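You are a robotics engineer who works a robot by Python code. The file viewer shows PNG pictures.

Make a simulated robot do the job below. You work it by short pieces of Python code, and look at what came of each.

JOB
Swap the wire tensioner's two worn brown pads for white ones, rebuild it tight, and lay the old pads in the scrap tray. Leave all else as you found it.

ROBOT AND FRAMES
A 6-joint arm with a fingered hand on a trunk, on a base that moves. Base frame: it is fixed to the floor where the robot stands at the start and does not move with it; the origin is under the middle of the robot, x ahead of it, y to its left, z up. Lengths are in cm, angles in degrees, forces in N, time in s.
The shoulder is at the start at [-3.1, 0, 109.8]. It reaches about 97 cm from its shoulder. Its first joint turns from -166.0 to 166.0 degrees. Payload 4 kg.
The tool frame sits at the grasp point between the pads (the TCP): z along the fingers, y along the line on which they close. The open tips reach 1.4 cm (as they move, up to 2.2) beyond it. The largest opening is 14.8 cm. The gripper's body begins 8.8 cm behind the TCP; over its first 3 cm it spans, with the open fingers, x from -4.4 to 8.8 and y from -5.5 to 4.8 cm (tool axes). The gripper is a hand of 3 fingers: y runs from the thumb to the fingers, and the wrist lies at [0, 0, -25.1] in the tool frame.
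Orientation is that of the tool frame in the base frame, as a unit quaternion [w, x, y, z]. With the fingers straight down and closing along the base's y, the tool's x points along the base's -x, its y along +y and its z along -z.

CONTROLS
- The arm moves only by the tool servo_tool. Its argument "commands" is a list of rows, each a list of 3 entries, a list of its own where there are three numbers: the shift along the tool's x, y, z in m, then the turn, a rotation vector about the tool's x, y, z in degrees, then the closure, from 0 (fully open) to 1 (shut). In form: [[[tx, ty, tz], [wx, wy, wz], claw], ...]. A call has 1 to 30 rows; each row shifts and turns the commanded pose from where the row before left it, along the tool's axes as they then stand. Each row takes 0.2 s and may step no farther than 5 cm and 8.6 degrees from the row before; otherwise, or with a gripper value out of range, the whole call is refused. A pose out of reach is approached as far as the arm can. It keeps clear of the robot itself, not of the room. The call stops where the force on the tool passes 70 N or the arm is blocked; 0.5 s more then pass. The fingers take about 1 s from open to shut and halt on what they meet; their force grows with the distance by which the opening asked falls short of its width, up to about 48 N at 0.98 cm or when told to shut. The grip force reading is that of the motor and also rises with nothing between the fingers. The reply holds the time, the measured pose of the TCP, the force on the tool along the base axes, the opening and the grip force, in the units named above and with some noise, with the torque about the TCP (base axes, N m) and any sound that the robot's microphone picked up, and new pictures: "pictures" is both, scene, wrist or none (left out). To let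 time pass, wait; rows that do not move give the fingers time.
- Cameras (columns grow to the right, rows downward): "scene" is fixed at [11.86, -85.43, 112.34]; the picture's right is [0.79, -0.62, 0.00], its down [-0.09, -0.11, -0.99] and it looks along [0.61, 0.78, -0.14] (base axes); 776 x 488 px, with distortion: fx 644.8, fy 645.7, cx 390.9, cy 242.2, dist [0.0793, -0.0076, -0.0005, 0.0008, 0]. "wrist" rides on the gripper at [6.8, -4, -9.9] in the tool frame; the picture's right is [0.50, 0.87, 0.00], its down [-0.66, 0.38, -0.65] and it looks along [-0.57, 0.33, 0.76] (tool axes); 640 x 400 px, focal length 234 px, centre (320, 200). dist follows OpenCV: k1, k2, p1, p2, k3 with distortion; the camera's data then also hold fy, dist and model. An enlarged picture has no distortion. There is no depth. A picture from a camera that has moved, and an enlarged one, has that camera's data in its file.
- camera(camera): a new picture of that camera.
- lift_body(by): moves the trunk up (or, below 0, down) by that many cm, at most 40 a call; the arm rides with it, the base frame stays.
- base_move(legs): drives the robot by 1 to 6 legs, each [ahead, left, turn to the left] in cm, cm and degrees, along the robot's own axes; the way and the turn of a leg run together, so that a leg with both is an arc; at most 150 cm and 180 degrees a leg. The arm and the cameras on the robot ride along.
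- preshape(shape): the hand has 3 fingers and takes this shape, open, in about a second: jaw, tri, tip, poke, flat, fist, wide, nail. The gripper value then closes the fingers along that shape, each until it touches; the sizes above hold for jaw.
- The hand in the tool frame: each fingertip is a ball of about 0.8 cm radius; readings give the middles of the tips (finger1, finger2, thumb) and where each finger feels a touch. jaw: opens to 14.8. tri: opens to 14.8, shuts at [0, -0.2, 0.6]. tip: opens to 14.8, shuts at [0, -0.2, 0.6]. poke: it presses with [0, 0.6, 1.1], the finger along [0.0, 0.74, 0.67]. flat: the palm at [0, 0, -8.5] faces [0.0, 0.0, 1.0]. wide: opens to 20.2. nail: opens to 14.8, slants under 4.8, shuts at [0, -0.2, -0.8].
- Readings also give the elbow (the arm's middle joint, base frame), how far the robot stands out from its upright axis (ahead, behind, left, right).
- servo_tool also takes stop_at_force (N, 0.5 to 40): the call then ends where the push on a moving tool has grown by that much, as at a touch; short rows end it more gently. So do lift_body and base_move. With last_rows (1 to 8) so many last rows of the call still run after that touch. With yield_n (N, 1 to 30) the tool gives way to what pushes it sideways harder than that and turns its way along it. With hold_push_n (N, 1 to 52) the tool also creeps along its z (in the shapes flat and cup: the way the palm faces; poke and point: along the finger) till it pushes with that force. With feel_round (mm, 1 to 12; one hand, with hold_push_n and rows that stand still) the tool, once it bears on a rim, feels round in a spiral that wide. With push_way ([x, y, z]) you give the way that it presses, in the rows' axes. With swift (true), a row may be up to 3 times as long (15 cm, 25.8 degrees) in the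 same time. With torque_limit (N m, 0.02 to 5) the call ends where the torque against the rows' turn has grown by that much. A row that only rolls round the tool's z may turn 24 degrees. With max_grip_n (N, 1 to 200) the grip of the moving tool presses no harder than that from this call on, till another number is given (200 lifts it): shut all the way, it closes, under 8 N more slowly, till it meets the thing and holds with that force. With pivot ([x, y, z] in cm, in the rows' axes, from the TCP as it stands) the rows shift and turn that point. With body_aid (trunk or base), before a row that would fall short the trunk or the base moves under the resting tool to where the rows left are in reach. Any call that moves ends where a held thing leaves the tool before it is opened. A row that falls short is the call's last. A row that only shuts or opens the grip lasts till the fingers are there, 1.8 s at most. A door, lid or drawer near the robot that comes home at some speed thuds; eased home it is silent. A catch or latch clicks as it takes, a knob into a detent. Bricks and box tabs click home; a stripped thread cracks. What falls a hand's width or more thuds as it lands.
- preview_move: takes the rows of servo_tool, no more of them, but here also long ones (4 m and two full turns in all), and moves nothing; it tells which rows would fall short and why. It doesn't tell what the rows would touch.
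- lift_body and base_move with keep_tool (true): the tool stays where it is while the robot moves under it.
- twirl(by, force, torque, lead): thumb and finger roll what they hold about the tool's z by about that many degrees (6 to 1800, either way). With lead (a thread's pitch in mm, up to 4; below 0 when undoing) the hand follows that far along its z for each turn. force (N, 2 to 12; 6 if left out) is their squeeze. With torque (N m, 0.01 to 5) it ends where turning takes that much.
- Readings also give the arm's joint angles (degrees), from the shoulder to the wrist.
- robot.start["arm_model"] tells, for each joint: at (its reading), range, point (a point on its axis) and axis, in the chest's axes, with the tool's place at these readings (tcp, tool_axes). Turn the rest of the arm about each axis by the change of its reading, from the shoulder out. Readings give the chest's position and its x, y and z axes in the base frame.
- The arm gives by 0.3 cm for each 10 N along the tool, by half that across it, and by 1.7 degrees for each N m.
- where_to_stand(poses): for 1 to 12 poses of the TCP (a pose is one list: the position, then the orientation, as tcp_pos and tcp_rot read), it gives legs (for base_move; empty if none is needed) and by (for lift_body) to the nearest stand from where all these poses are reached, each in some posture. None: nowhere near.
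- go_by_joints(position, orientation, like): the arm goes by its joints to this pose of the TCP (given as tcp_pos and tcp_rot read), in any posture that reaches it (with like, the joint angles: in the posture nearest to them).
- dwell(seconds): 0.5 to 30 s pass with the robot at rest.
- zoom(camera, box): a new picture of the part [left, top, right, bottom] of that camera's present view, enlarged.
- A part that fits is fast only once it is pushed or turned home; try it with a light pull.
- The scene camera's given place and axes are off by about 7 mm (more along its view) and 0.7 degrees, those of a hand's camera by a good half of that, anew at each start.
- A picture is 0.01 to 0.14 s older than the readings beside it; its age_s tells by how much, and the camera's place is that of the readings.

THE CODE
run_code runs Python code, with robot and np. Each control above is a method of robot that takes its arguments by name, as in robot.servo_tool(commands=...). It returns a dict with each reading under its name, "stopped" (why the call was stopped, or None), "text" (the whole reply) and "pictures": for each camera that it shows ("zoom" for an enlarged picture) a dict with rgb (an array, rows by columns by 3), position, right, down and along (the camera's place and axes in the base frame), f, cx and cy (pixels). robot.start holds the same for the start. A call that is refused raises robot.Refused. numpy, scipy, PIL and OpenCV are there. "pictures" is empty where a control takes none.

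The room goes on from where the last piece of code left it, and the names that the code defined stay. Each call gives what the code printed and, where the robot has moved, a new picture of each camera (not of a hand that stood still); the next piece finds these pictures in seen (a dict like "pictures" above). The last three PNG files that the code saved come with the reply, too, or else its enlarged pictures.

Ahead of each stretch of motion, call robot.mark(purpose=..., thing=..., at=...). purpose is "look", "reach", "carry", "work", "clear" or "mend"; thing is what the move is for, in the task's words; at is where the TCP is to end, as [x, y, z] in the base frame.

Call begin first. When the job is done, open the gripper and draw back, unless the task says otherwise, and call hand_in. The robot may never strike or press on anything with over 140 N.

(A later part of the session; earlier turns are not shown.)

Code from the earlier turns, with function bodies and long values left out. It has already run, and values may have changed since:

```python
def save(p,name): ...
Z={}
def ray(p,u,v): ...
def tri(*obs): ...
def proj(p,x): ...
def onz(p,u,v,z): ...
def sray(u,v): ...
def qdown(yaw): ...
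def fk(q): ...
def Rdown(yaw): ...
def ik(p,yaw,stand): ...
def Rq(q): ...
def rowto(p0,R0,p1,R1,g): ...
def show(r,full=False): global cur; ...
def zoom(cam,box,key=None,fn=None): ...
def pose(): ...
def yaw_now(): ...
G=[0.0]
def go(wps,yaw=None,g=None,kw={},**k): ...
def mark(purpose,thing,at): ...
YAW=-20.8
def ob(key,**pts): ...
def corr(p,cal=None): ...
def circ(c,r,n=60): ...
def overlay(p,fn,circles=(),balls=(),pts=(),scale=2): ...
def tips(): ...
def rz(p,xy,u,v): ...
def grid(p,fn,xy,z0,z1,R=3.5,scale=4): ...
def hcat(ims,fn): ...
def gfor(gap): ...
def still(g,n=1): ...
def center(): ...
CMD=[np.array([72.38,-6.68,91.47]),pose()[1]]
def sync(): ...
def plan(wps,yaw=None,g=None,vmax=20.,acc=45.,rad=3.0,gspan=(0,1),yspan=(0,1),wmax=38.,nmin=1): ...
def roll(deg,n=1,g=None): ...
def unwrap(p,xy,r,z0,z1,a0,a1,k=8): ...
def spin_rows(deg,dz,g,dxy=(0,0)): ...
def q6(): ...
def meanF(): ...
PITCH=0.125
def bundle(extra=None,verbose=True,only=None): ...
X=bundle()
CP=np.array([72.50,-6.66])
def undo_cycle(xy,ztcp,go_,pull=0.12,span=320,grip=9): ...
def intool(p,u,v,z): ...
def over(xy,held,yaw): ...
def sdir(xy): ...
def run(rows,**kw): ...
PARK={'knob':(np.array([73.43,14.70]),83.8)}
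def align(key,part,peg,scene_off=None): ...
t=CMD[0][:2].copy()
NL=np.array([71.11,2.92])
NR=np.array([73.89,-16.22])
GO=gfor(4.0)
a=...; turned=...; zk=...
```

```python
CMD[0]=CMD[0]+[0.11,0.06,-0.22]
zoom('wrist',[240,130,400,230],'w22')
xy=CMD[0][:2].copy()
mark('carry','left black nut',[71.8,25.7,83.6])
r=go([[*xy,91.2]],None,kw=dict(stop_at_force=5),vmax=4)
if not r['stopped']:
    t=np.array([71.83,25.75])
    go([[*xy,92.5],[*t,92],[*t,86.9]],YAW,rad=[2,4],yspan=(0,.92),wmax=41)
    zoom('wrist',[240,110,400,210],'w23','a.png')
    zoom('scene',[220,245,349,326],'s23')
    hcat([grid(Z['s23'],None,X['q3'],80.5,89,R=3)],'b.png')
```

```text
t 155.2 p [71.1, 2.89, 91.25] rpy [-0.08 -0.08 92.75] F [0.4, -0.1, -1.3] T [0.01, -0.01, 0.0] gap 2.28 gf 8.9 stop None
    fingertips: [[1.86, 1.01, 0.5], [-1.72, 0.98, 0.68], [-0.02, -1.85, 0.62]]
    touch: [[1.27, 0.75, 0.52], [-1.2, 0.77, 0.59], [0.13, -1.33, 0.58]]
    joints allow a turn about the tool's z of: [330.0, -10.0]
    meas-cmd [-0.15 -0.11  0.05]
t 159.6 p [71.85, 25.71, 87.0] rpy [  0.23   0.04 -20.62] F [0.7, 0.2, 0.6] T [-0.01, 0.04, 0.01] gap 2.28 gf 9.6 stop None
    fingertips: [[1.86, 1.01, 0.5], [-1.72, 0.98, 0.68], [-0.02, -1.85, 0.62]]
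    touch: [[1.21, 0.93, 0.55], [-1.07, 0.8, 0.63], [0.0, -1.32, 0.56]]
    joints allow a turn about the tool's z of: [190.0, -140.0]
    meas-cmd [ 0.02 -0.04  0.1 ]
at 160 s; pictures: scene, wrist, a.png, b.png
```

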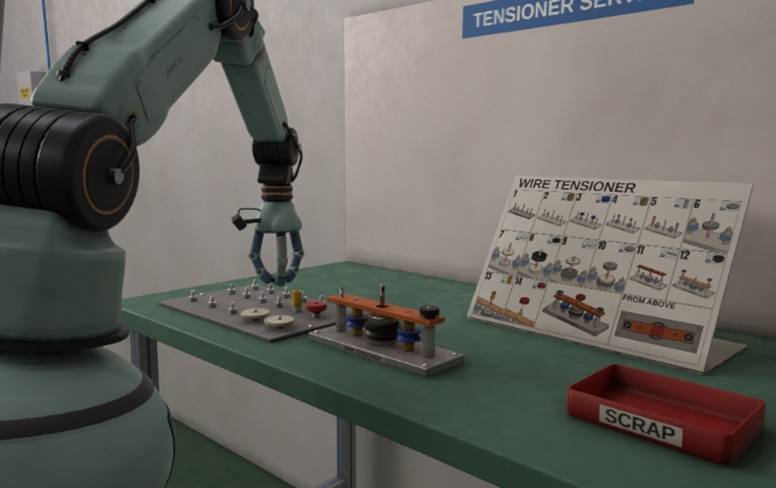

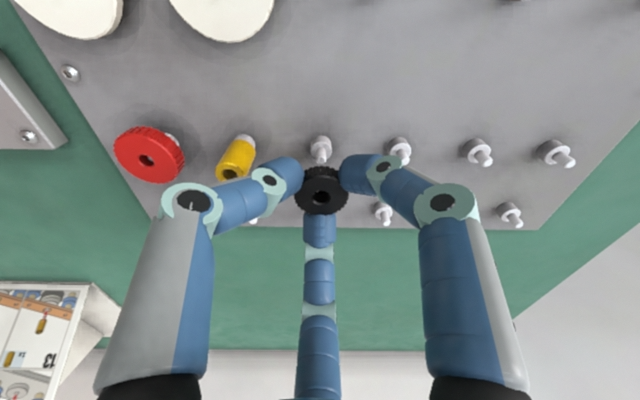

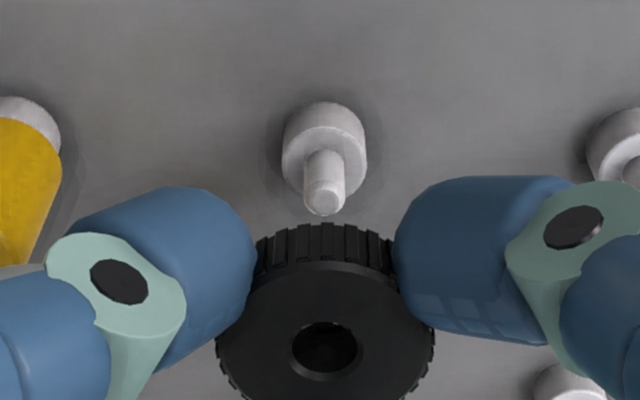

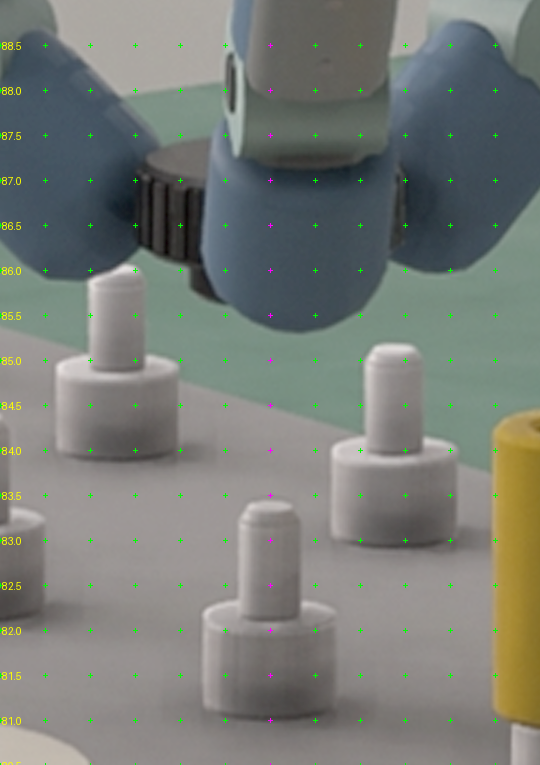

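```python
d=align('w23',(325,352,87.2),(325,202,83.36),0.0)
t=CMD[0][:2]-d
r=go([[*t,85.5],[*t,82.95]],None,kw=dict(stop_at_force=3),vmax=4,rad=.6)
zoom('scene',[220,255,349,336],'s24')
hcat([grid(Z['s24'],None,X['q3'],80.5,87,R=3)],'b.png')
```

```text
part [71.82 25.83] peg [71.84 25.84] offset [-0.02 -0.01] scene-right -0.01
fused [-0.01 -0.01]
t 161.9 p [71.8, 25.76, 83.32] rpy [  0.25  -0.07 -20.62] F [0.2, 0.4, 1.4] T [0.02, 0.0, -0.02] gap 2.33 gf 8.8 stop stopped in row 6: the force on the tool changed by as much as was asked; the commanded pose now lies on the row's line, as far along as the tool got
    fingertips: [[1.65, 1.12, 0.52], [-1.72, 0.98, 0.68], [-0.02, -1.85, 0.62]]
    touch: [[1.21, 0.93, 0.47], [-1.19, 0.84, 0.64], [-0.09, -1.1, 0.55]]
    joints allow a turn about the tool's z of: [190.0, -150.0]
    stopped in row 6: the force on the tool changed by as much as was asked; the commanded pose now lies on the row's line, as far along as the tool got
    meas-cmd [-0.04  0.    0.01]
at 162 s; pictures: scene, wrist, b.png
```

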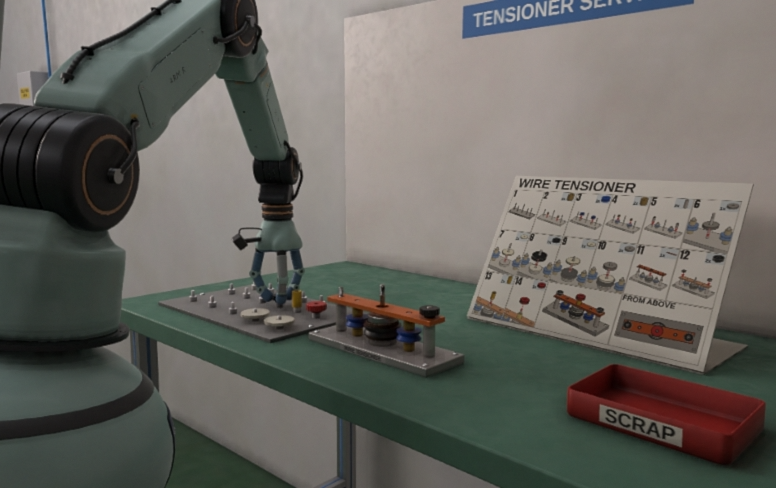

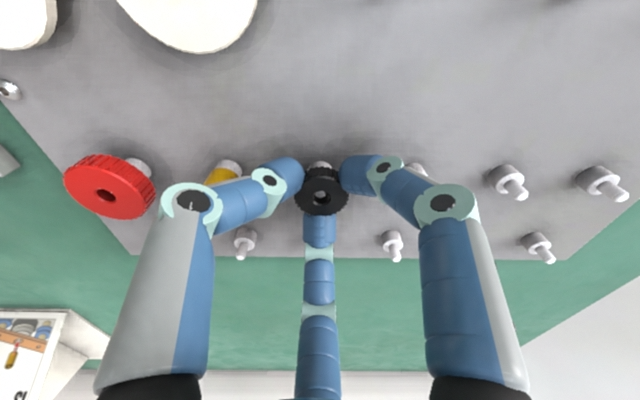

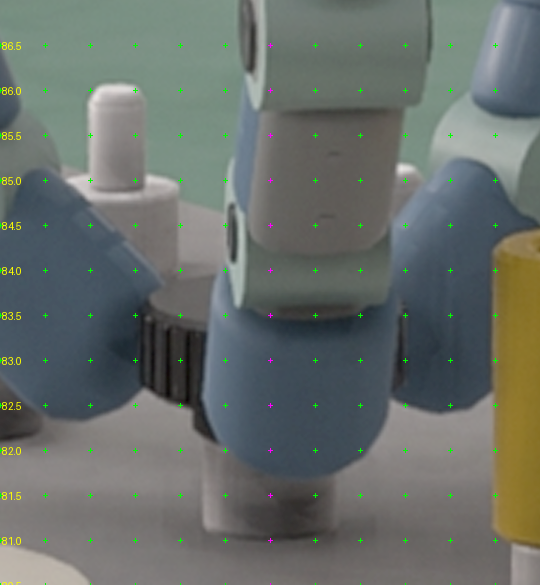

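```python
PARK['nutL']=(np.array([71.82,25.76]),83.35)
t=CMD[0][:2].copy()
mark('clear','left black nut',[*t,88])
run(still(gfor(3.9)))
mark('reach','right black nut',[*NR,89.0])
go([[*t,93.6],[*NR,94.0],[*NR,89.05]],YAW-125,gfor(4.3),rad=[5.5,3],gspan=(.2,.7),yspan=(.06,.96),wmax=42)
zoom('wrist',[240,130,400,230],'w25','a.png')
zoom('scene',[365,270,494,351],'s25')
hcat([grid(Z['s25'],None,NR,86,93,R=3.5)],'b.png')
print(q6())
```

```text
t 162.9 p [71.96, 25.71, 83.37] rpy [  0.23   0.04 -20.51] F [0.1, -0.5, -0.4] T [0.01, 0.01, -0.03] gap 4.02 gf 0.1 stop None
    mean force: [0.11, -0.37, 1.01]
    fingertips: [[2.5, 1.47, 0.57], [-2.42, 1.36, 0.68], [-0.02, -2.8, 0.55]]
    joints allow a turn about the tool's z of: [190.0, -150.0]
    meas-cmd [ 0.12 -0.05  0.06]
t 167.4 p [73.93, -16.23, 89.03] rpy [   0.03    0.11 -145.81] F [-0.2, 0.1, -0.3] T [0.0, 0.0, 0.01] gap 4.26 gf 0.1 stop None
    fingertips: [[2.53, 1.51, 0.55], [-2.55, 1.5, 0.68], [0.08, -2.82, 0.62]]
    joints allow a turn about the tool's z of: [120.0, -220.0]
    meas-cmd [ 0.04 -0.01 -0.02]
49.1
at 167 s; pictures: scene, wrist, a.png, b.png
```

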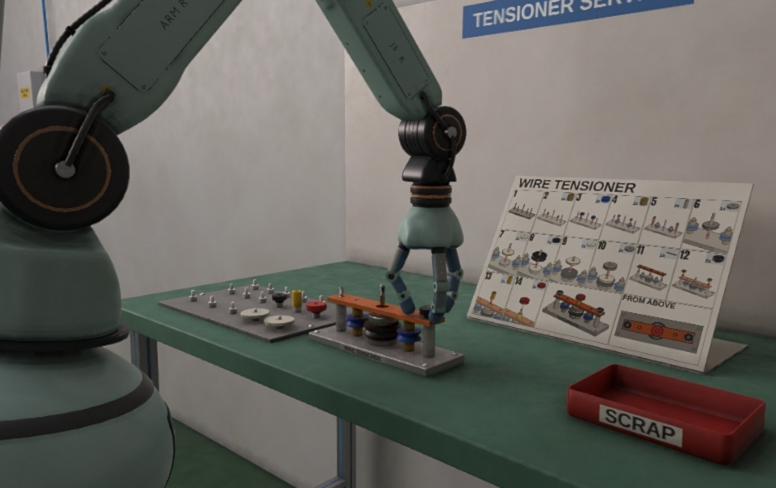

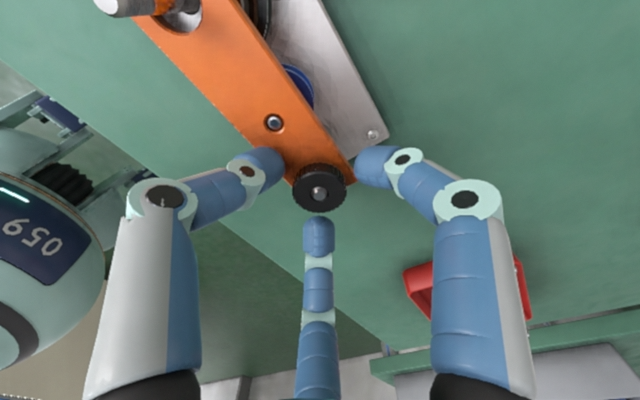

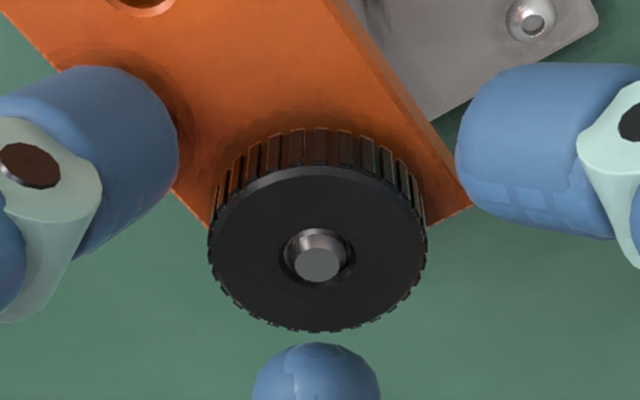

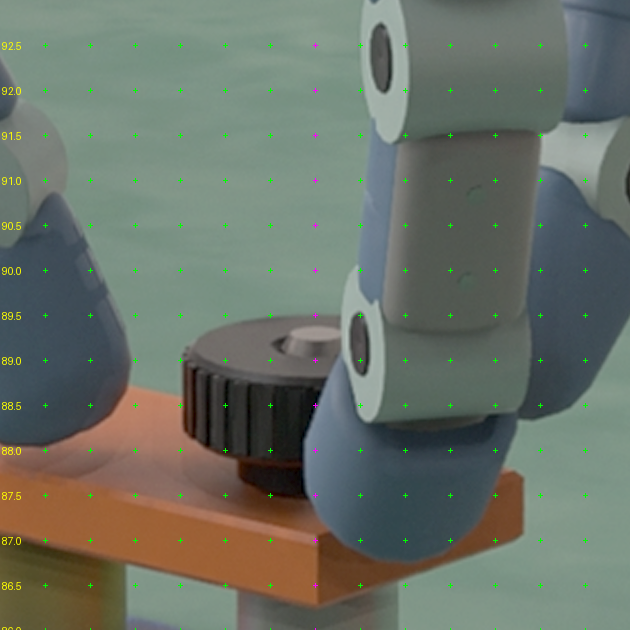

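```python
pp=onz(corr(Z['w25']),318,265,89.23);print(pp,intool(Z['w25'],318,265,89.23))
xy=CMD[0][:2]+(pp[:2]-Z['w25']['tcp'][:2])*0.7
mark('work','right black nut',[*xy,89.2])
run(plan([[*xy,89.0]],None,nmin=1)+still(1.0),max_grip_n=11)
a=q6()+160; zk=88.98
run(spin_rows(-a,a/360*PITCH,1.0),max_grip_n=9); turned=a; zk+=turned/360*PITCH
for i in range(6):
    mark('work','right black nut',[*xy,zk+.3])
    a,rise=undo_cycle(xy,zk,GO,pull=0.2 if turned>1000 else 0.02); turned+=a; zk+=rise
    print('==',turned,zk,meanF())
    if turned>1400 and meanF()[2]>-0.9: break
zoom('scene',[365,270,494,351],'s26')
hcat([grid(Z['s26'],None,NR,86,93,R=3.5)],'b.png')
```

```text
[ 73.85 -16.42  89.23] [-0.17  0.11 -0.2 ]
t 168.9 p [73.75, -16.26, 88.94] rpy [   0.03    0.11 -145.81] F [0.2, 0.8, 0.0] T [0.0, 0.03, -0.05] gap 2.43 gf 8.0 stop None
    fingertips: [[1.77, 0.99, 0.51], [-1.56, 0.83, 0.63], [0.0, -1.95, 0.66]]
    touch: [[1.26, 0.84, 0.5], [-1.11, 0.75, 0.56], [-0.08, -1.51, 0.57]]
    joints allow a turn about the tool's z of: [120.0, -220.0]
    meas-cmd [-0.08  0.09 -0.06]
t 171.6 p [73.98, -16.02, 88.98] rpy [-0.1   0.06 63.18] F [3.8, 4.1, 0.6] T [0.03, 0.02, -0.06] gap 2.42 gf 9.3 stop None
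    fingertips: [[1.71, 1.0, 0.51], [-1.66, 0.89, 0.59], [0.0, -1.95, 0.66]]
    touch: [[1.13, 0.65, 0.49], [-1.27, 0.65, 0.6], [-0.1, -1.45, 0.63]]
    joints allow a turn about the tool's z of: [330.0, -10.0]
    meas-cmd [ 0.15  0.33 -0.09]
t 178.1 p [74.01, -16.42, 89.12] rpy [ -0.18  -0.14 103.24] F [1.1, -0.6, -0.6] T [0.0, 0.01, -0.01] gap 2.44 gf 6.0 stop None
    fingertips: [[1.69, 0.84, 0.56], [-1.8, 1.14, 0.52], [0.02, -2.26, 0.64]]
    touch: [[1.03, 0.54, 0.66], [-1.38, 0.6, 0.55], [-0.14, -1.51, 0.6]]
    joints allow a turn about the tool's z of: [10.0, -330.0]
    meas-cmd [ 0.18 -0.07  0.07]
t 181.8 p [73.87, -16.2, 89.18] rpy [-0.02 -0.26 62.93] F [0.5, 0.4, 0.3] T [0.03, -0.05, -0.02] gap 2.49 gf 9.0 stop None
    mean force: [-0.68, 0.14, 0.37]
    fingertips: [[1.38, 0.91, 0.48], [-1.76, 1.09, 0.64], [0.02, -1.95, 0.64]]
    touch: [[1.01, 0.59, 0.42], [-1.41, 0.78, 0.52], [-0.08, -1.5, 0.59]]
    joints allow a turn about the tool's z of: [330.0, -10.0]
    meas-cmd [ 0.04  0.15 -0.  ]
== 528.6 89.16354166666666 [-0.68  0.14  0.37]
t 187.3 p [73.83, -16.32, 89.35] rpy [  0.07  -0.09 102.91] F [1.0, 0.0, -1.2] T [0.01, 0.02, -0.01] gap 2.3 gf 6.3 stop None
    fingertips: [[1.66, 0.98, 0.65], [-1.76, 1.09, 0.64], [-0.01, -2.04, 0.48]]
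    touch: [[1.09, 0.53, 0.61], [-1.26, 0.71, 0.62], [-0.2, -1.56, 0.64]]
    joints allow a turn about the tool's z of: [10.0, -330.0]
    meas-cmd [-0.    0.03  0.19]
t 191.2 p [73.85, -16.22, 89.45] rpy [-0.02 -0.26 63.19] F [0.8, 2.9, 0.5] T [0.01, 0.0, -0.02] gap 2.31 gf 9.3 stop None
    mean force: [-0.13, 3.06, 0.85]
    fingertips: [[1.45, 0.91, 0.62], [-1.76, 1.09, 0.64], [0.0, -1.96, 0.5]]
    touch: [[1.07, 0.62, 0.64], [-1.38, 0.75, 0.54], [-0.15, -1.49, 0.65]]
    joints allow a turn about the tool's z of: [330.0, -10.0]
    meas-cmd [0.02 0.13 0.16]
== 848.9000000000001 89.27475694444443 [-0.13  3.06  0.85]
t 196.8 p [73.84, -16.21, 89.47] rpy [  0.     0.   102.91] F [0.9, 1.5, 0.5] T [0.0, -0.01, 0.01] gap 2.55 gf 6.0 stop None
    fingertips: [[1.67, 0.86, 0.58], [-1.67, 0.96, 0.62], [0.03, -2.24, 0.62]]
    touch: [[1.14, 0.51, 0.47], [-1.18, 0.68, 0.63], [0.1, -1.57, 0.61]]
    joints allow a turn about the tool's z of: [10.0, -330.0]
    meas-cmd [0.01 0.14 0.2 ]
t 200.7 p [73.88, -16.15, 89.58] rpy [ 0.1  -0.06 63.6 ] F [0.3, 4.8, 0.5] T [0.04, -0.03, -0.04] gap 2.29 gf 9.5 stop None
    mean force: [0.56, 3.81, 0.09]
    fingertips: [[1.62, 1.03, 0.49], [-1.69, 1.01, 0.79], [-0.04, -2.16, 0.63]]
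    touch: [[1.15, 0.57, 0.46], [-1.19, 0.71, 0.67], [0.06, -1.6, 0.62]]
    joints allow a turn about the tool's z of: [330.0, -10.0]
    meas-cmd [0.05 0.2  0.17]
== 1169.3000000000002 89.38600694444443 [0.56 3.81 0.09]
t 207.2 p [73.58, -16.26, 89.53] rpy [  0.07  -0.09 102.91] F [-0.1, 0.1, 0.1] T [0.0, 0.04, -0.02] gap 2.62 gf 6.6 stop None
    fingertips: [[1.68, 1.08, 0.62], [-1.6, 0.98, 0.58], [0.0, -2.2, 0.5]]
    touch: [[1.23, 0.6, 0.63], [-1.1, 0.65, 0.58], [0.15, -1.76, 0.47]]
    joints allow a turn about the tool's z of: [10.0, -330.0]
    meas-cmd [-0.25  0.09  0.14]
t 210.9 p [73.84, -16.23, 89.81] rpy [ 0.17 -0.38 63.5 ] F [0.7, 4.2, -1.9] T [0.06, 0.0, 0.0] gap 2.51 gf 8.6 stop None
    mean force: [0.31, 4.43, -1.28]
    fingertips: [[1.55, 1.08, 0.61], [-1.59, 1.01, 0.61], [0.0, -2.11, 0.53]]
    touch: [[1.16, 0.7, 0.54], [-1.19, 0.79, 0.6], [0.14, -1.42, 0.55]]
    joints allow a turn about the tool's z of: [330.0, -10.0]
    meas-cmd [0.01 0.12 0.11]
== 1489.6000000000001 89.4972222222222 [ 0.31  4.43 -1.28]
t 217.7 p [73.71, -16.28, 89.67] rpy [ -0.02  -0.16 102.5 ] F [-0.4, 1.3, -0.4] T [0.02, -0.02, -0.01] gap 2.55 gf 9.2 stop None
    fingertips: [[1.53, 0.89, 0.43], [-1.58, 0.9, 0.63], [-0.06, -2.21, 0.64]]
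    touch: [[1.11, 0.53, 0.62], [-1.17, 0.77, 0.58], [0.07, -1.68, 0.58]]
    joints allow a turn about the tool's z of: [10.0, -330.0]
    meas-cmd [-0.12  0.07  0.17]
t 221.5 p [73.84, -16.31, 89.87] rpy [-0.28 -0.23 63.34] F [-0.7, 3.7, -0.2] T [0.04, -0.01, 0.01] gap 2.56 gf 8.6 stop None
    mean force: [-0.53, 4.04, -1.33]
    fingertips: [[1.62, 0.86, 0.53], [-1.66, 0.88, 0.54], [-0.02, -2.16, 0.62]]
    touch: [[1.23, 0.47, 0.61], [-1.24, 0.66, 0.6], [0.11, -1.61, 0.48]]
    joints allow a turn about the tool's z of: [330.0, -10.0]
    meas-cmd [0.01 0.04 0.06]
== 1810.3000000000002 89.60857638888888 [-0.53  4.04 -1.33]
t 228.3 p [73.79, -16.26, 89.71] rpy [ -0.02  -0.16 103.07] F [1.0, -1.1, 0.3] T [0.0, -0.05, 0.0] gap 2.43 gf 9.2 stop None
    fingertips: [[1.74, 1.01, 0.61], [-1.71, 0.92, 0.49], [0.08, -2.06, 0.58]]
    touch: [[1.25, 0.73, 0.55], [-1.29, 0.74, 0.56], [0.15, -1.34, 0.68]]
    joints allow a turn about the tool's z of: [10.0, -330.0]
    meas-cmd [-0.04  0.09  0.1 ]
t 232.0 p [73.86, -16.38, 89.99] rpy [ 0.1  -0.06 63.18] F [2.1, 1.2, -0.5] T [0.02, 0.0, -0.03] gap 2.41 gf 9.3 stop None
    mean force: [2.01, 1.76, -0.68]
    fingertips: [[1.7, 0.91, 0.63], [-1.71, 0.92, 0.49], [0.08, -2.06, 0.58]]
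    touch: [[1.19, 0.59, 0.52], [-1.25, 0.67, 0.43], [0.14, -1.46, 0.65]]
    joints allow a turn about the tool's z of: [330.0, -10.0]
    meas-cmd [ 0.03 -0.03  0.07]
== 2130.5 89.71975694444443 [ 2.01  1.76 -0.68]
at 232 s; pictures: scene, wrist, b.png
```

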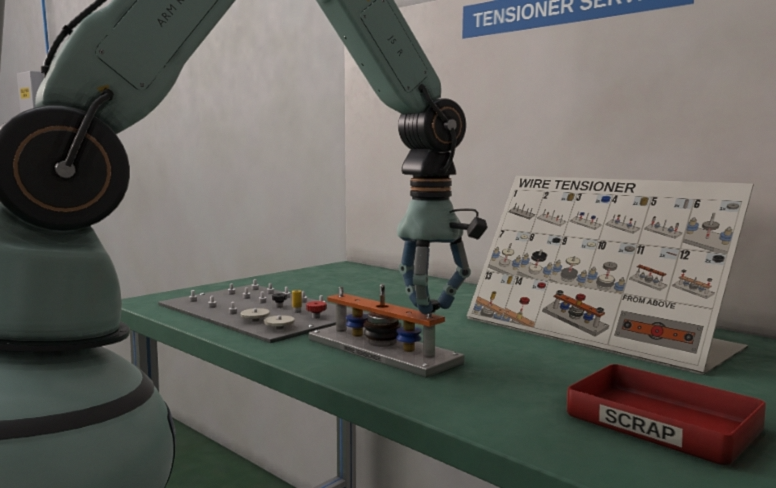

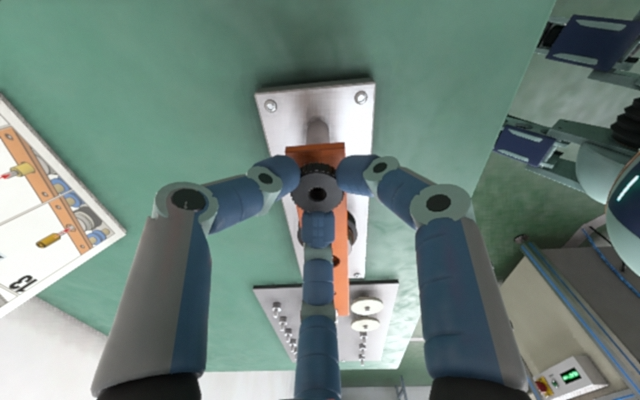

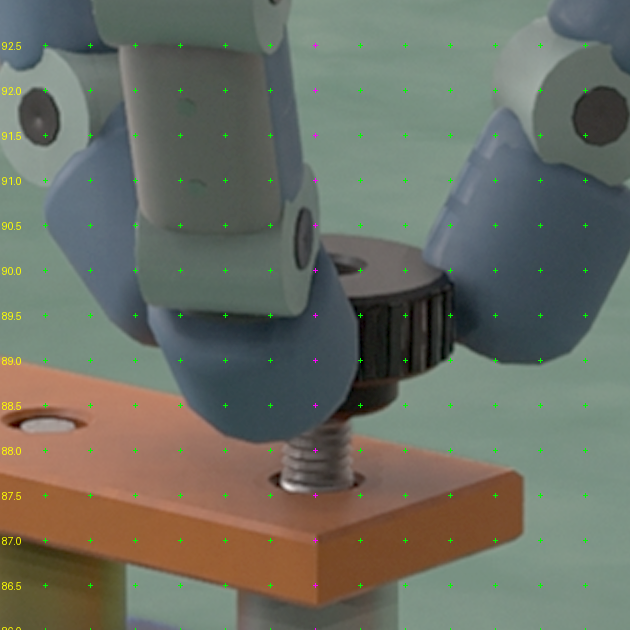

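```python
xy=CMD[0][:2]+[0.06,0.06]
mark('carry','right black nut',[71.05,31.35,83.6])
r=go([[*xy,90.3],[*xy,91.2]],None,kw=dict(stop_at_force=5),vmax=4,rad=.2)
if not r['stopped']:
    t=np.array([71.05,31.35])
    go([[*xy,94.2],[*t,93.5],[*t,87.0]],YAW,rad=[2.7,5],yspan=(0,.92),wmax=41)
    zoom('wrist',[240,110,400,210],'w27','a.png')
    zoom('scene',[200,240,329,321],'s27')
    hcat([grid(Z['s27'],None,X['q4'],80.5,89,R=3)],'b.png')
```

```text
t 233.1 p [73.96, -16.31, 91.32] rpy [ 0.1  -0.06 63.18] F [0.0, -0.2, -0.3] T [0.02, 0.01, 0.02] gap 2.39 gf 9.0 stop None
    fingertips: [[1.7, 0.91, 0.63], [-1.47, 1.04, 0.64], [0.08, -2.06, 0.58]]
    touch: [[1.27, 0.63, 0.59], [-1.11, 0.7, 0.6], [0.16, -1.52, 0.56]]
    joints allow a turn about the tool's z of: [330.0, -10.0]
    meas-cmd [ 0.07 -0.02  0.12]
t 236.7 p [71.21, 31.35, 87.25] rpy [  0.15  -0.2  -20.98] F [-0.2, 0.0, 0.4] T [0.04, -0.01, -0.02] gap 2.45 gf 9.5 stop None
    fingertips: [[1.7, 0.91, 0.63], [-1.56, 0.9, 0.52], [0.08, -2.06, 0.58]]
    touch: [[1.39, 0.61, 0.63], [-1.18, 0.76, 0.55], [0.11, -1.47, 0.56]]
    joints allow a turn about the tool's z of: [190.0, -150.0]
    meas-cmd [ 0.16 -0.    0.25]
at 237 s; pictures: scene, wrist, a.png, b.png
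```

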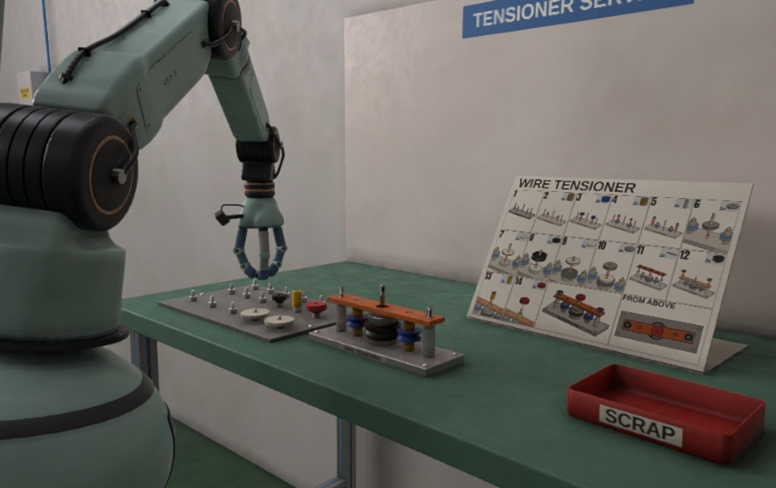

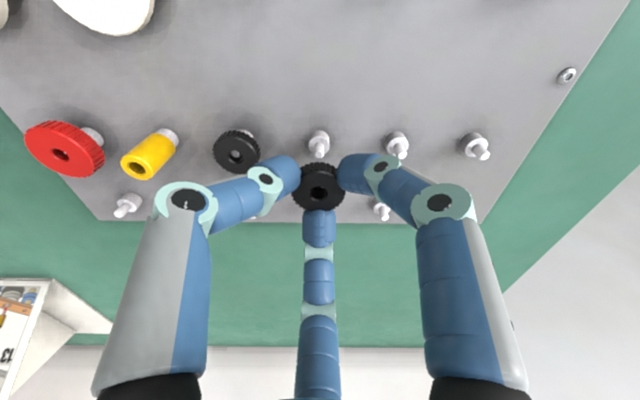

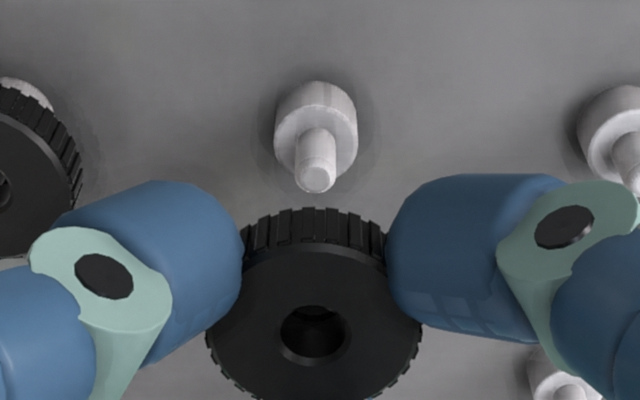

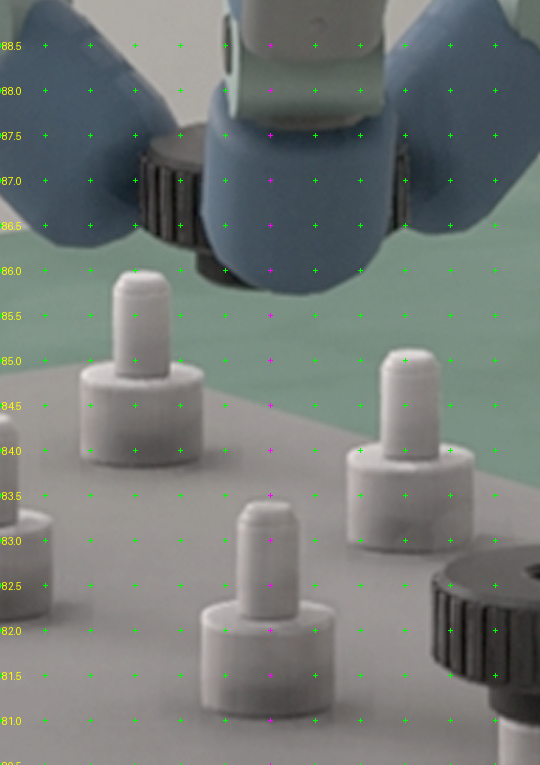

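```python
d=align('w27',(315,336,87.38),(315,180,83.36),0.07)
t=CMD[0][:2]-d
r=go([[*t,85.5],[*t,82.95]],None,kw=dict(stop_at_force=3),vmax=4,rad=.6)
zoom('scene',[200,250,329,331],'s28')
hcat([grid(Z['s28'],None,X['q4'],80.5,87,R=3)],'b.png')
# bridge, with the nuts off
p=zoom('scene',[320,275,449,356],'s28b','a.png')
```

```text
part [71.08 31.37] peg [71.03 31.33] offset [0.04 0.04] scene-right 0.02
fused [0.09 0.04]
t 239.0 p [71.18, 31.38, 83.56] rpy [  0.15  -0.2  -20.98] F [0.0, 0.8, 1.7] T [0.02, 0.0, 0.02] gap 2.51 gf 8.9 stop stopped in row 6: the force on the tool changed by as much as was asked; the commanded pose now lies on the row's line, as far along as the tool got
    fingertips: [[1.71, 0.95, 0.63], [-1.62, 0.89, 0.42], [0.01, -1.87, 0.5]]
    touch: [[1.23, 0.76, 0.61], [-1.17, 0.67, 0.45], [0.11, -1.31, 0.47]]
    joints allow a turn about the tool's z of: [190.0, -150.0]
    stopped in row 6: the force on the tool changed by as much as was asked; the commanded pose now lies on the row's line, as far along as the tool got
    meas-cmd [ 0.22  0.07 -0.  ]
at 239 s; pictures: scene, wrist, b.png, a.png
```

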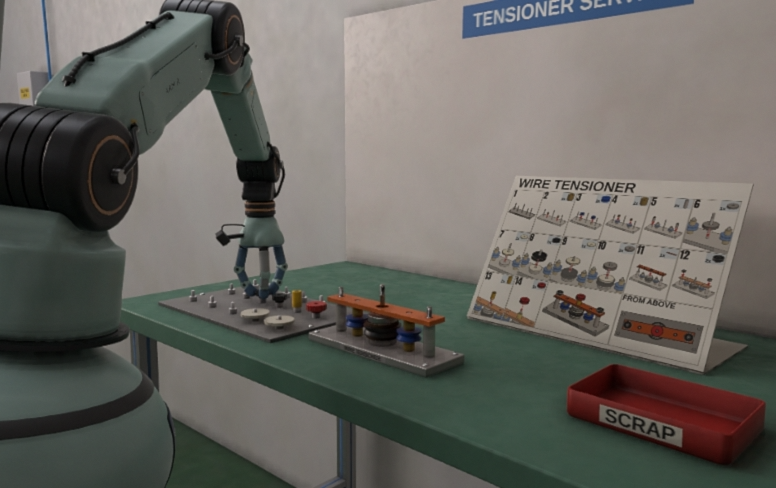

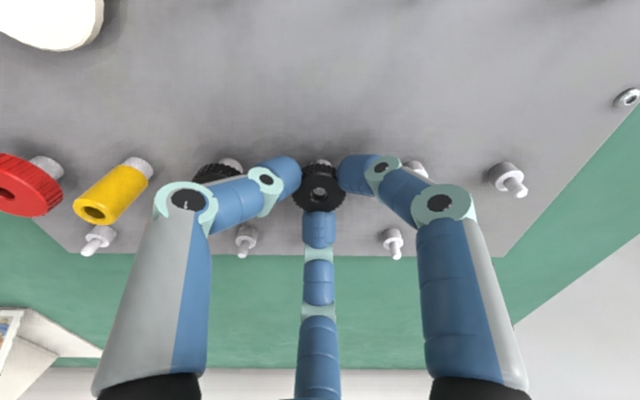

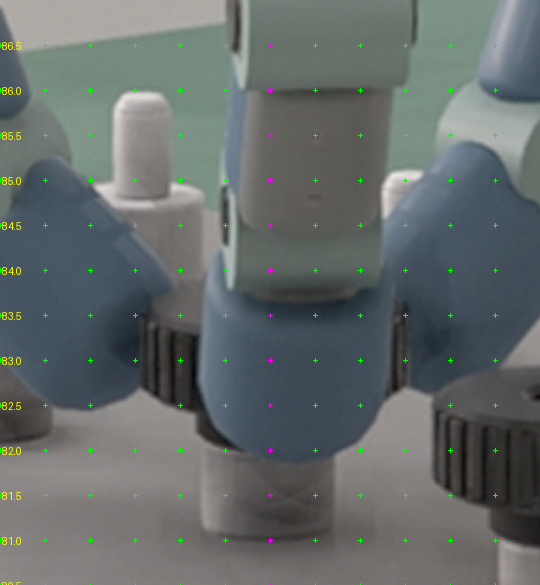

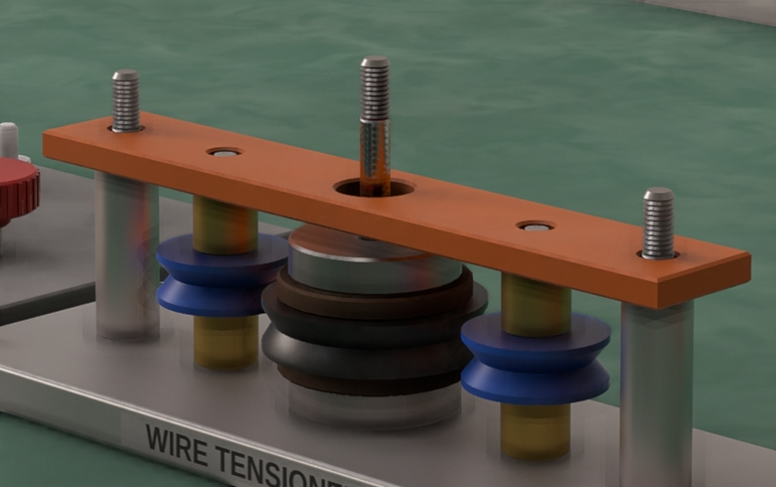

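```python
PARK['nutR']=(np.array([71.10,31.34]),83.4)
U=(NL-NR)/np.linalg.norm(NL-NR);N=np.array([U[1],-U[0]]);print(U,N,np.degrees(np.arctan2(N[1],N[0])),np.linalg.norm(NL-NR))
def loc(x): return np.array([(np.array(x[:2])-CP)@N,(np.array(x[:2])-CP)@U])
c=corr(Z['w19']);print('bridge end corners',loc(onz(c,193,123,87.7)),loc(onz(c,452,126,87.7)))
c=corr(Z['w2b']);print('plate corner',loc(onz(c,108,50,81.7)),'bridge',loc(onz(c,108,214,87.7)),loc(onz(c,400,342,87.7)))
c=corr(Z['w2c']);print('plate corner',loc(onz(c,462,70,81.7)),'bridge',loc(onz(c,459,232,87.7)),loc(onz(c,150,347,87.7)))
Z['w1']['cam']='wrist';c=corr(Z['w1'])
for uv in [(300,62),(400,107),(600,212)]: print('edge',loc(onz(c,*uv,80.55)))
overlay(Z['w1'],'a.png',pts=[[*(CP+N*a+U*b),80.55] for a in (-10,-14,-15,-16) for b in (-20,-10,0,10)])
for p in [(61.6,-8.2,81.6),(61.6,-8.2,93),(65,-33,81.6),(85,-20,81.6)]: print(p,*ik(np.array(p),-21.7,(30,-12)))
```

```text
[-0.14  0.99] [0.99 0.14] 8.264166524847283 19.340837624053414
bridge end corners [-1.73 11.14] [ 1.78 11.17]
plate corner [ -4.35 -12.77] bridge [ -1.8 -11. ] [ 1.75 -3.95]
plate corner [-4.32 12.75] bridge [-1.77 10.99] [1.77 3.47]
edge [-15.52 -23.18]
edge [-15.55  -6.33]
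edge [-12.89  48.48]
(61.6, -8.2, 81.6) [ -6.31  23.63   0.   134.36  -4.24  13.23 -57.93] 1.6969437493639326e-14
(61.6, -8.2, 93) [ -6.64   5.76  -0.   132.91  -1.9   32.53 -60.13] 1.2798076249502665e-15
(65, -33, 81.6) [  28.81   30.62    0.    118.19   10.62   23.77 -106.55] 5.066725312202408e-16
(85, -20, 81.6) [  7.83  44.34   0.    83.79   1.76  43.1  -77.32] 5.141612726607777e-17
at 239 s; pictures: a.png
```

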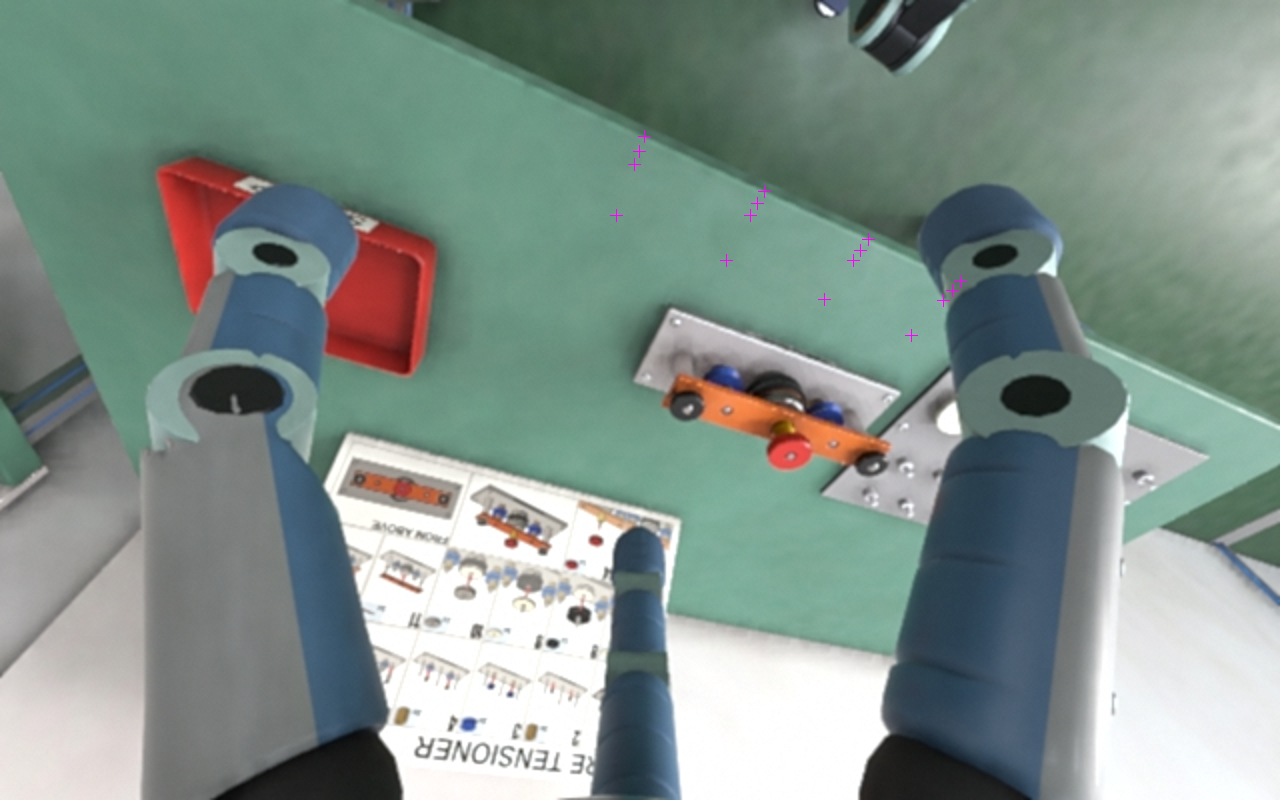

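```python
YAW=-21.74
CMD[0]=CMD[0]+[0.12,0.04,0.08]
t=CMD[0][:2].copy()
mark('clear','right black nut',[*t,88])
run(still(gfor(3.9)))
BT=CP-0.95*N
mark('reach','orange bridge',[*BT,87.8])
go([[*t,93.8],[*BT,94.3],[*BT,87.85]],YAW,gfor(8.2),rad=[5.5,3.5],gspan=(.2,.7))
zoom('wrist',[200,100,440,250],'w29','a.png')
zoom('scene',[310,260,459,354],'s29','b.png')
```

```text
t 240.0 p [71.04, 31.38, 83.45] rpy [  0.15  -0.2  -20.98] F [-0.1, 0.3, 1.4] T [0.0, -0.01, -0.05] gap 4.0 gf 0.1 stop None
    mean force: [-0.05, 0.16, 1.11]
    fingertips: [[2.4, 1.45, 0.59], [-2.36, 1.4, 0.54], [0.09, -2.79, 0.66]]
    joints allow a turn about the tool's z of: [190.0, -150.0]
    meas-cmd [-0.04  0.03 -0.19]
t 243.6 p [71.37, -6.86, 87.59] rpy [  0.    0.  -21.9] F [0.1, -0.3, 0.5] T [0.0, 0.0, 0.01] gap 8.21 gf 0.0 stop None
    fingertips: [[4.28, 2.44, 0.61], [-4.18, 2.34, 0.67], [0.04, -4.85, 0.56]]
    joints allow a turn about the tool's z of: [230.0, -110.0]
    meas-cmd [-0.19 -0.06 -0.26]
at 244 s; pictures: scene, wrist, a.png, b.png
```

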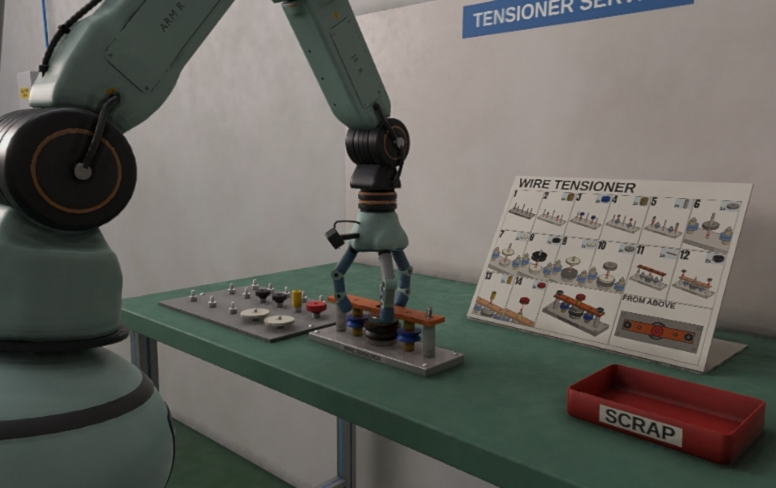

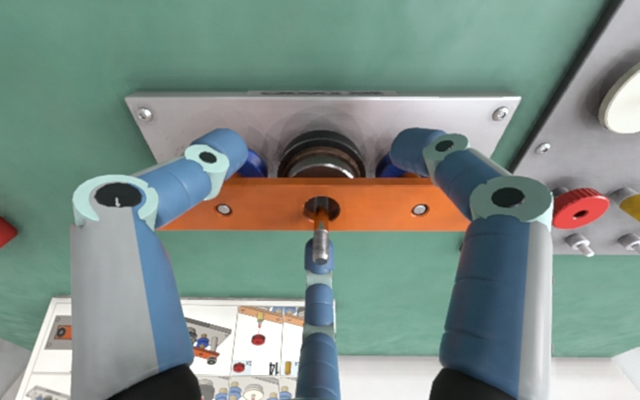

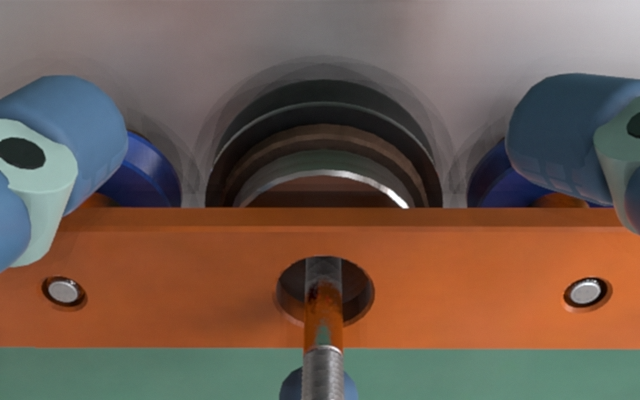

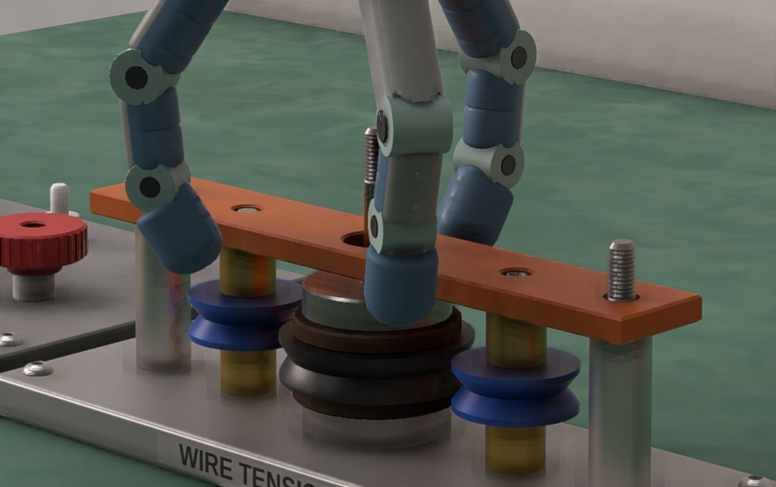

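```python
CMD[0]=CMD[0]+[-0.15,-0.03,-0.22]
run(plan([[*BT,87.78]],None,nmin=1)+still(1.0),max_grip_n=14)
run(still(1.0,2))
zoom('wrist',[200,100,440,250],'w30','a.png')
zoom('scene',[320,265,449,346],'s30','b.png')
```

```text
t 245.6 p [71.54, -6.73, 87.95] rpy [  0.    0.  -21.9] F [-0.3, 1.4, -0.7] T [0.01, 0.03, 0.05] gap 4.55 gf 0.0 stop None
    fingertips: [[2.54, 1.4, 0.69], [-3.12, 1.76, 0.62], [0.0, -3.0, 0.7]]
    touch: [[1.91, 1.71, 0.62], [-2.49, 1.37, 0.59], -]
    joints allow a turn about the tool's z of: [230.0, -110.0]
    meas-cmd [-0.02  0.07  0.17]
t 246.5 p [71.61, -6.76, 87.81] rpy [  0.     0.   -21.79] F [-1.6, 0.5, 0.5] T [0.0, 0.01, 0.03] gap 3.96 gf 0.0 stop None
    mean force: [-1.21, 0.41, 0.27]
    fingertips: [[1.94, 0.82, 0.8], [-3.23, 1.82, 0.61], [0.0, -3.0, 0.7]]
    touch: [[1.38, 1.18, 0.82], [-2.63, 1.44, 0.54], -]
    joints allow a turn about the tool's z of: [230.0, -110.0]
    meas-cmd [0.05 0.04 0.03]
at 247 s; pictures: scene, wrist, a.png, b.png
```

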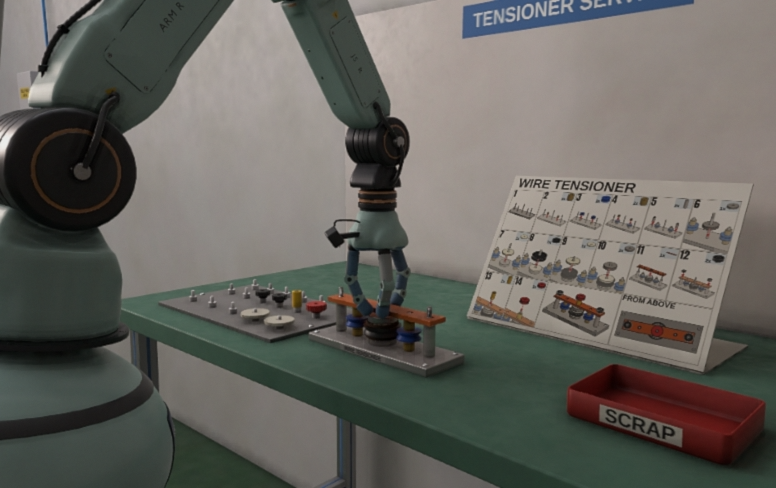

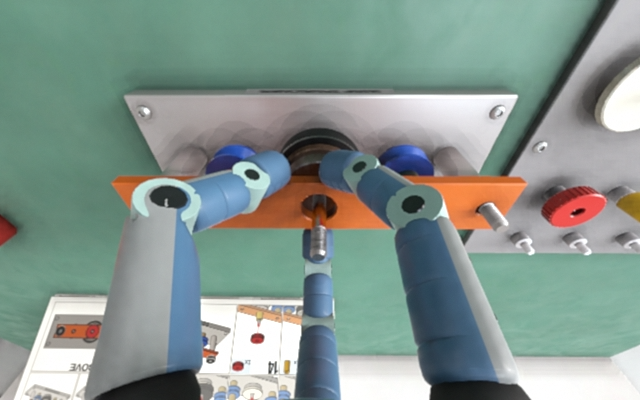

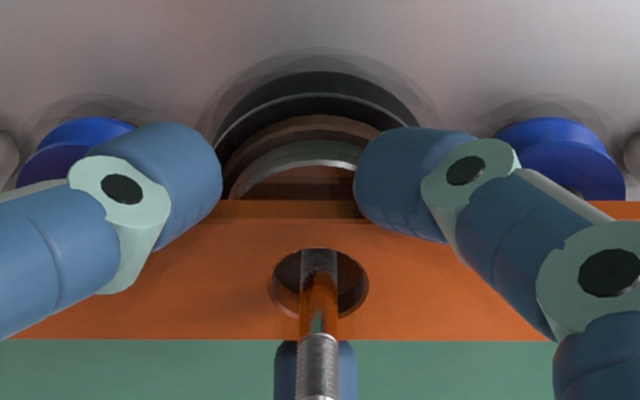

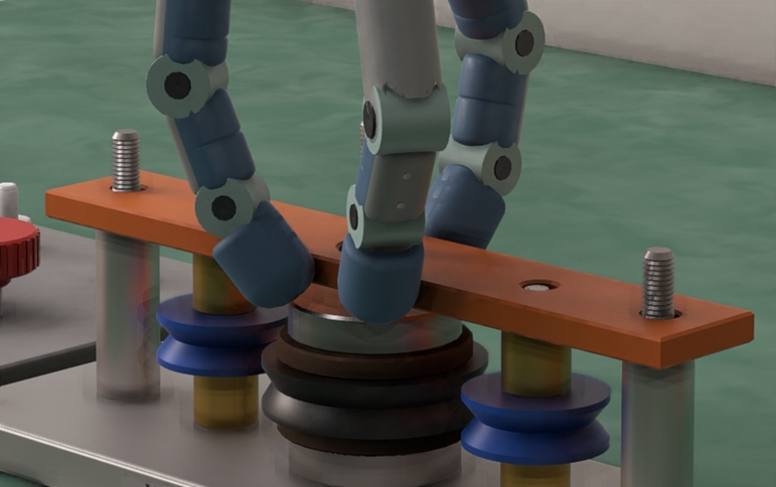

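```python
show(robot.dwell(seconds=1.0))
zoom('wrist',[200,100,440,250],'w31','a.png')
```

```text
t 248.4 p [71.39, -6.8, 87.94] rpy [ -0.13   0.09 -22.15] F [-4.2, 0.7, 2.7] T [0.0, 0.07, -0.13] gap 3.17 gf 14.0 stop None
    mean force: [-4.71, 0.43, 2.54]
    fingertips: [[0.8, -0.72, 0.29], [-2.94, 1.78, 0.66], [-0.06, -1.83, 0.21]]
    touch: [[0.43, -0.47, 1.01], [-2.59, 1.43, 0.61], [-0.27, -1.74, 0.94]]
at 248 s; pictures: scene, wrist, a.png
```

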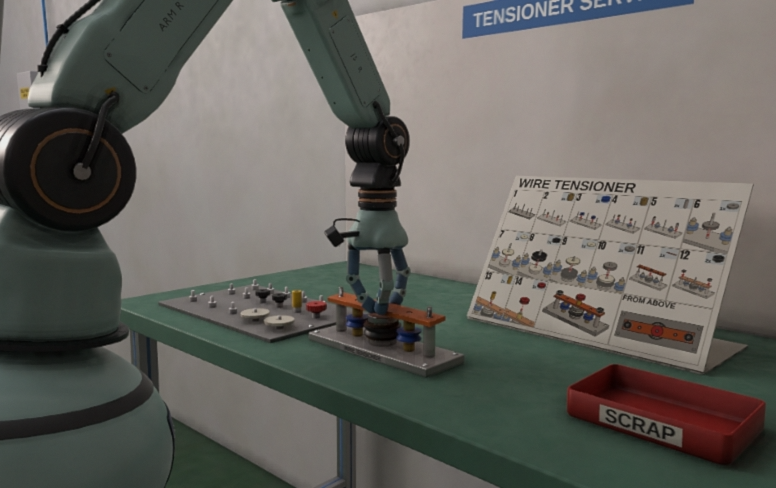

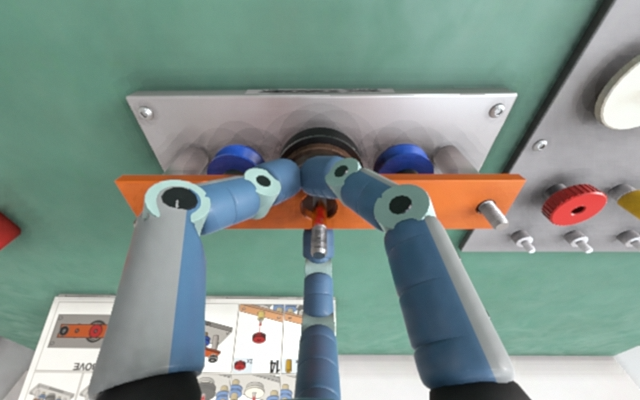

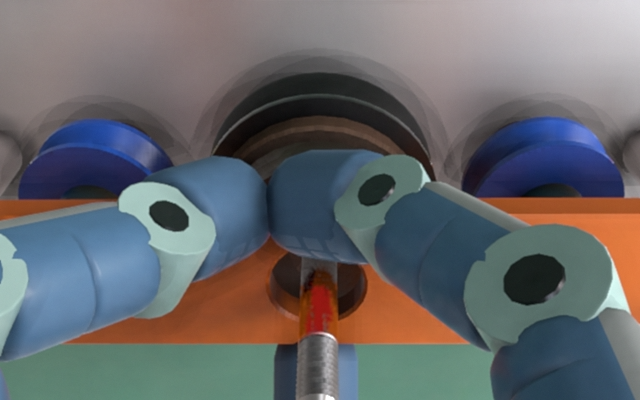

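```python
YB=YAW-60
BT=CP+1.05*N
mark('mend','orange bridge',[*BT,87.45])
show(robot.preshape(shape='jaw')); G[0]=0.0
xy=CMD[0][:2].copy()
rows=plan([[*xy,90.2],[*BT,90.2],[*BT,87.5]],YB,gfor(8.4),rad=[1.0,1.0],gspan=(.2,.7),yspan=(.24,.72),wmax=42)
print(len(rows))
run(rows)
zoom('wrist',[200,100,440,250],'w32','a.png')
zoom('scene',[310,260,459,354],'s32','b.png')
```

```text
t 249.3 p [71.61, -6.85, 87.86] rpy [ -0.11  -0.02 -22.01] F [-0.4, 0.2, 0.0] T [0.0, -0.02, 0.0] gap 13.98 gf 0.1 stop None
    fingertips: [[6.37, 3.6, 0.95], [-6.91, 3.95, 0.66], [0.06, -7.91, 0.69]]
31
Traceback (most recent call last):
  File "code50", line 9, in <module>
    run(rows)
    ~~~^^^^^^
  File "code32", line 4, in run
    r=robot.servo_tool(commands=rows,**kw); G[0]=rows[-1][2]; show(r)
Refused: the rows must be a list of 1 to 30 entries
at 249 s; pictures: scene, wrist
```

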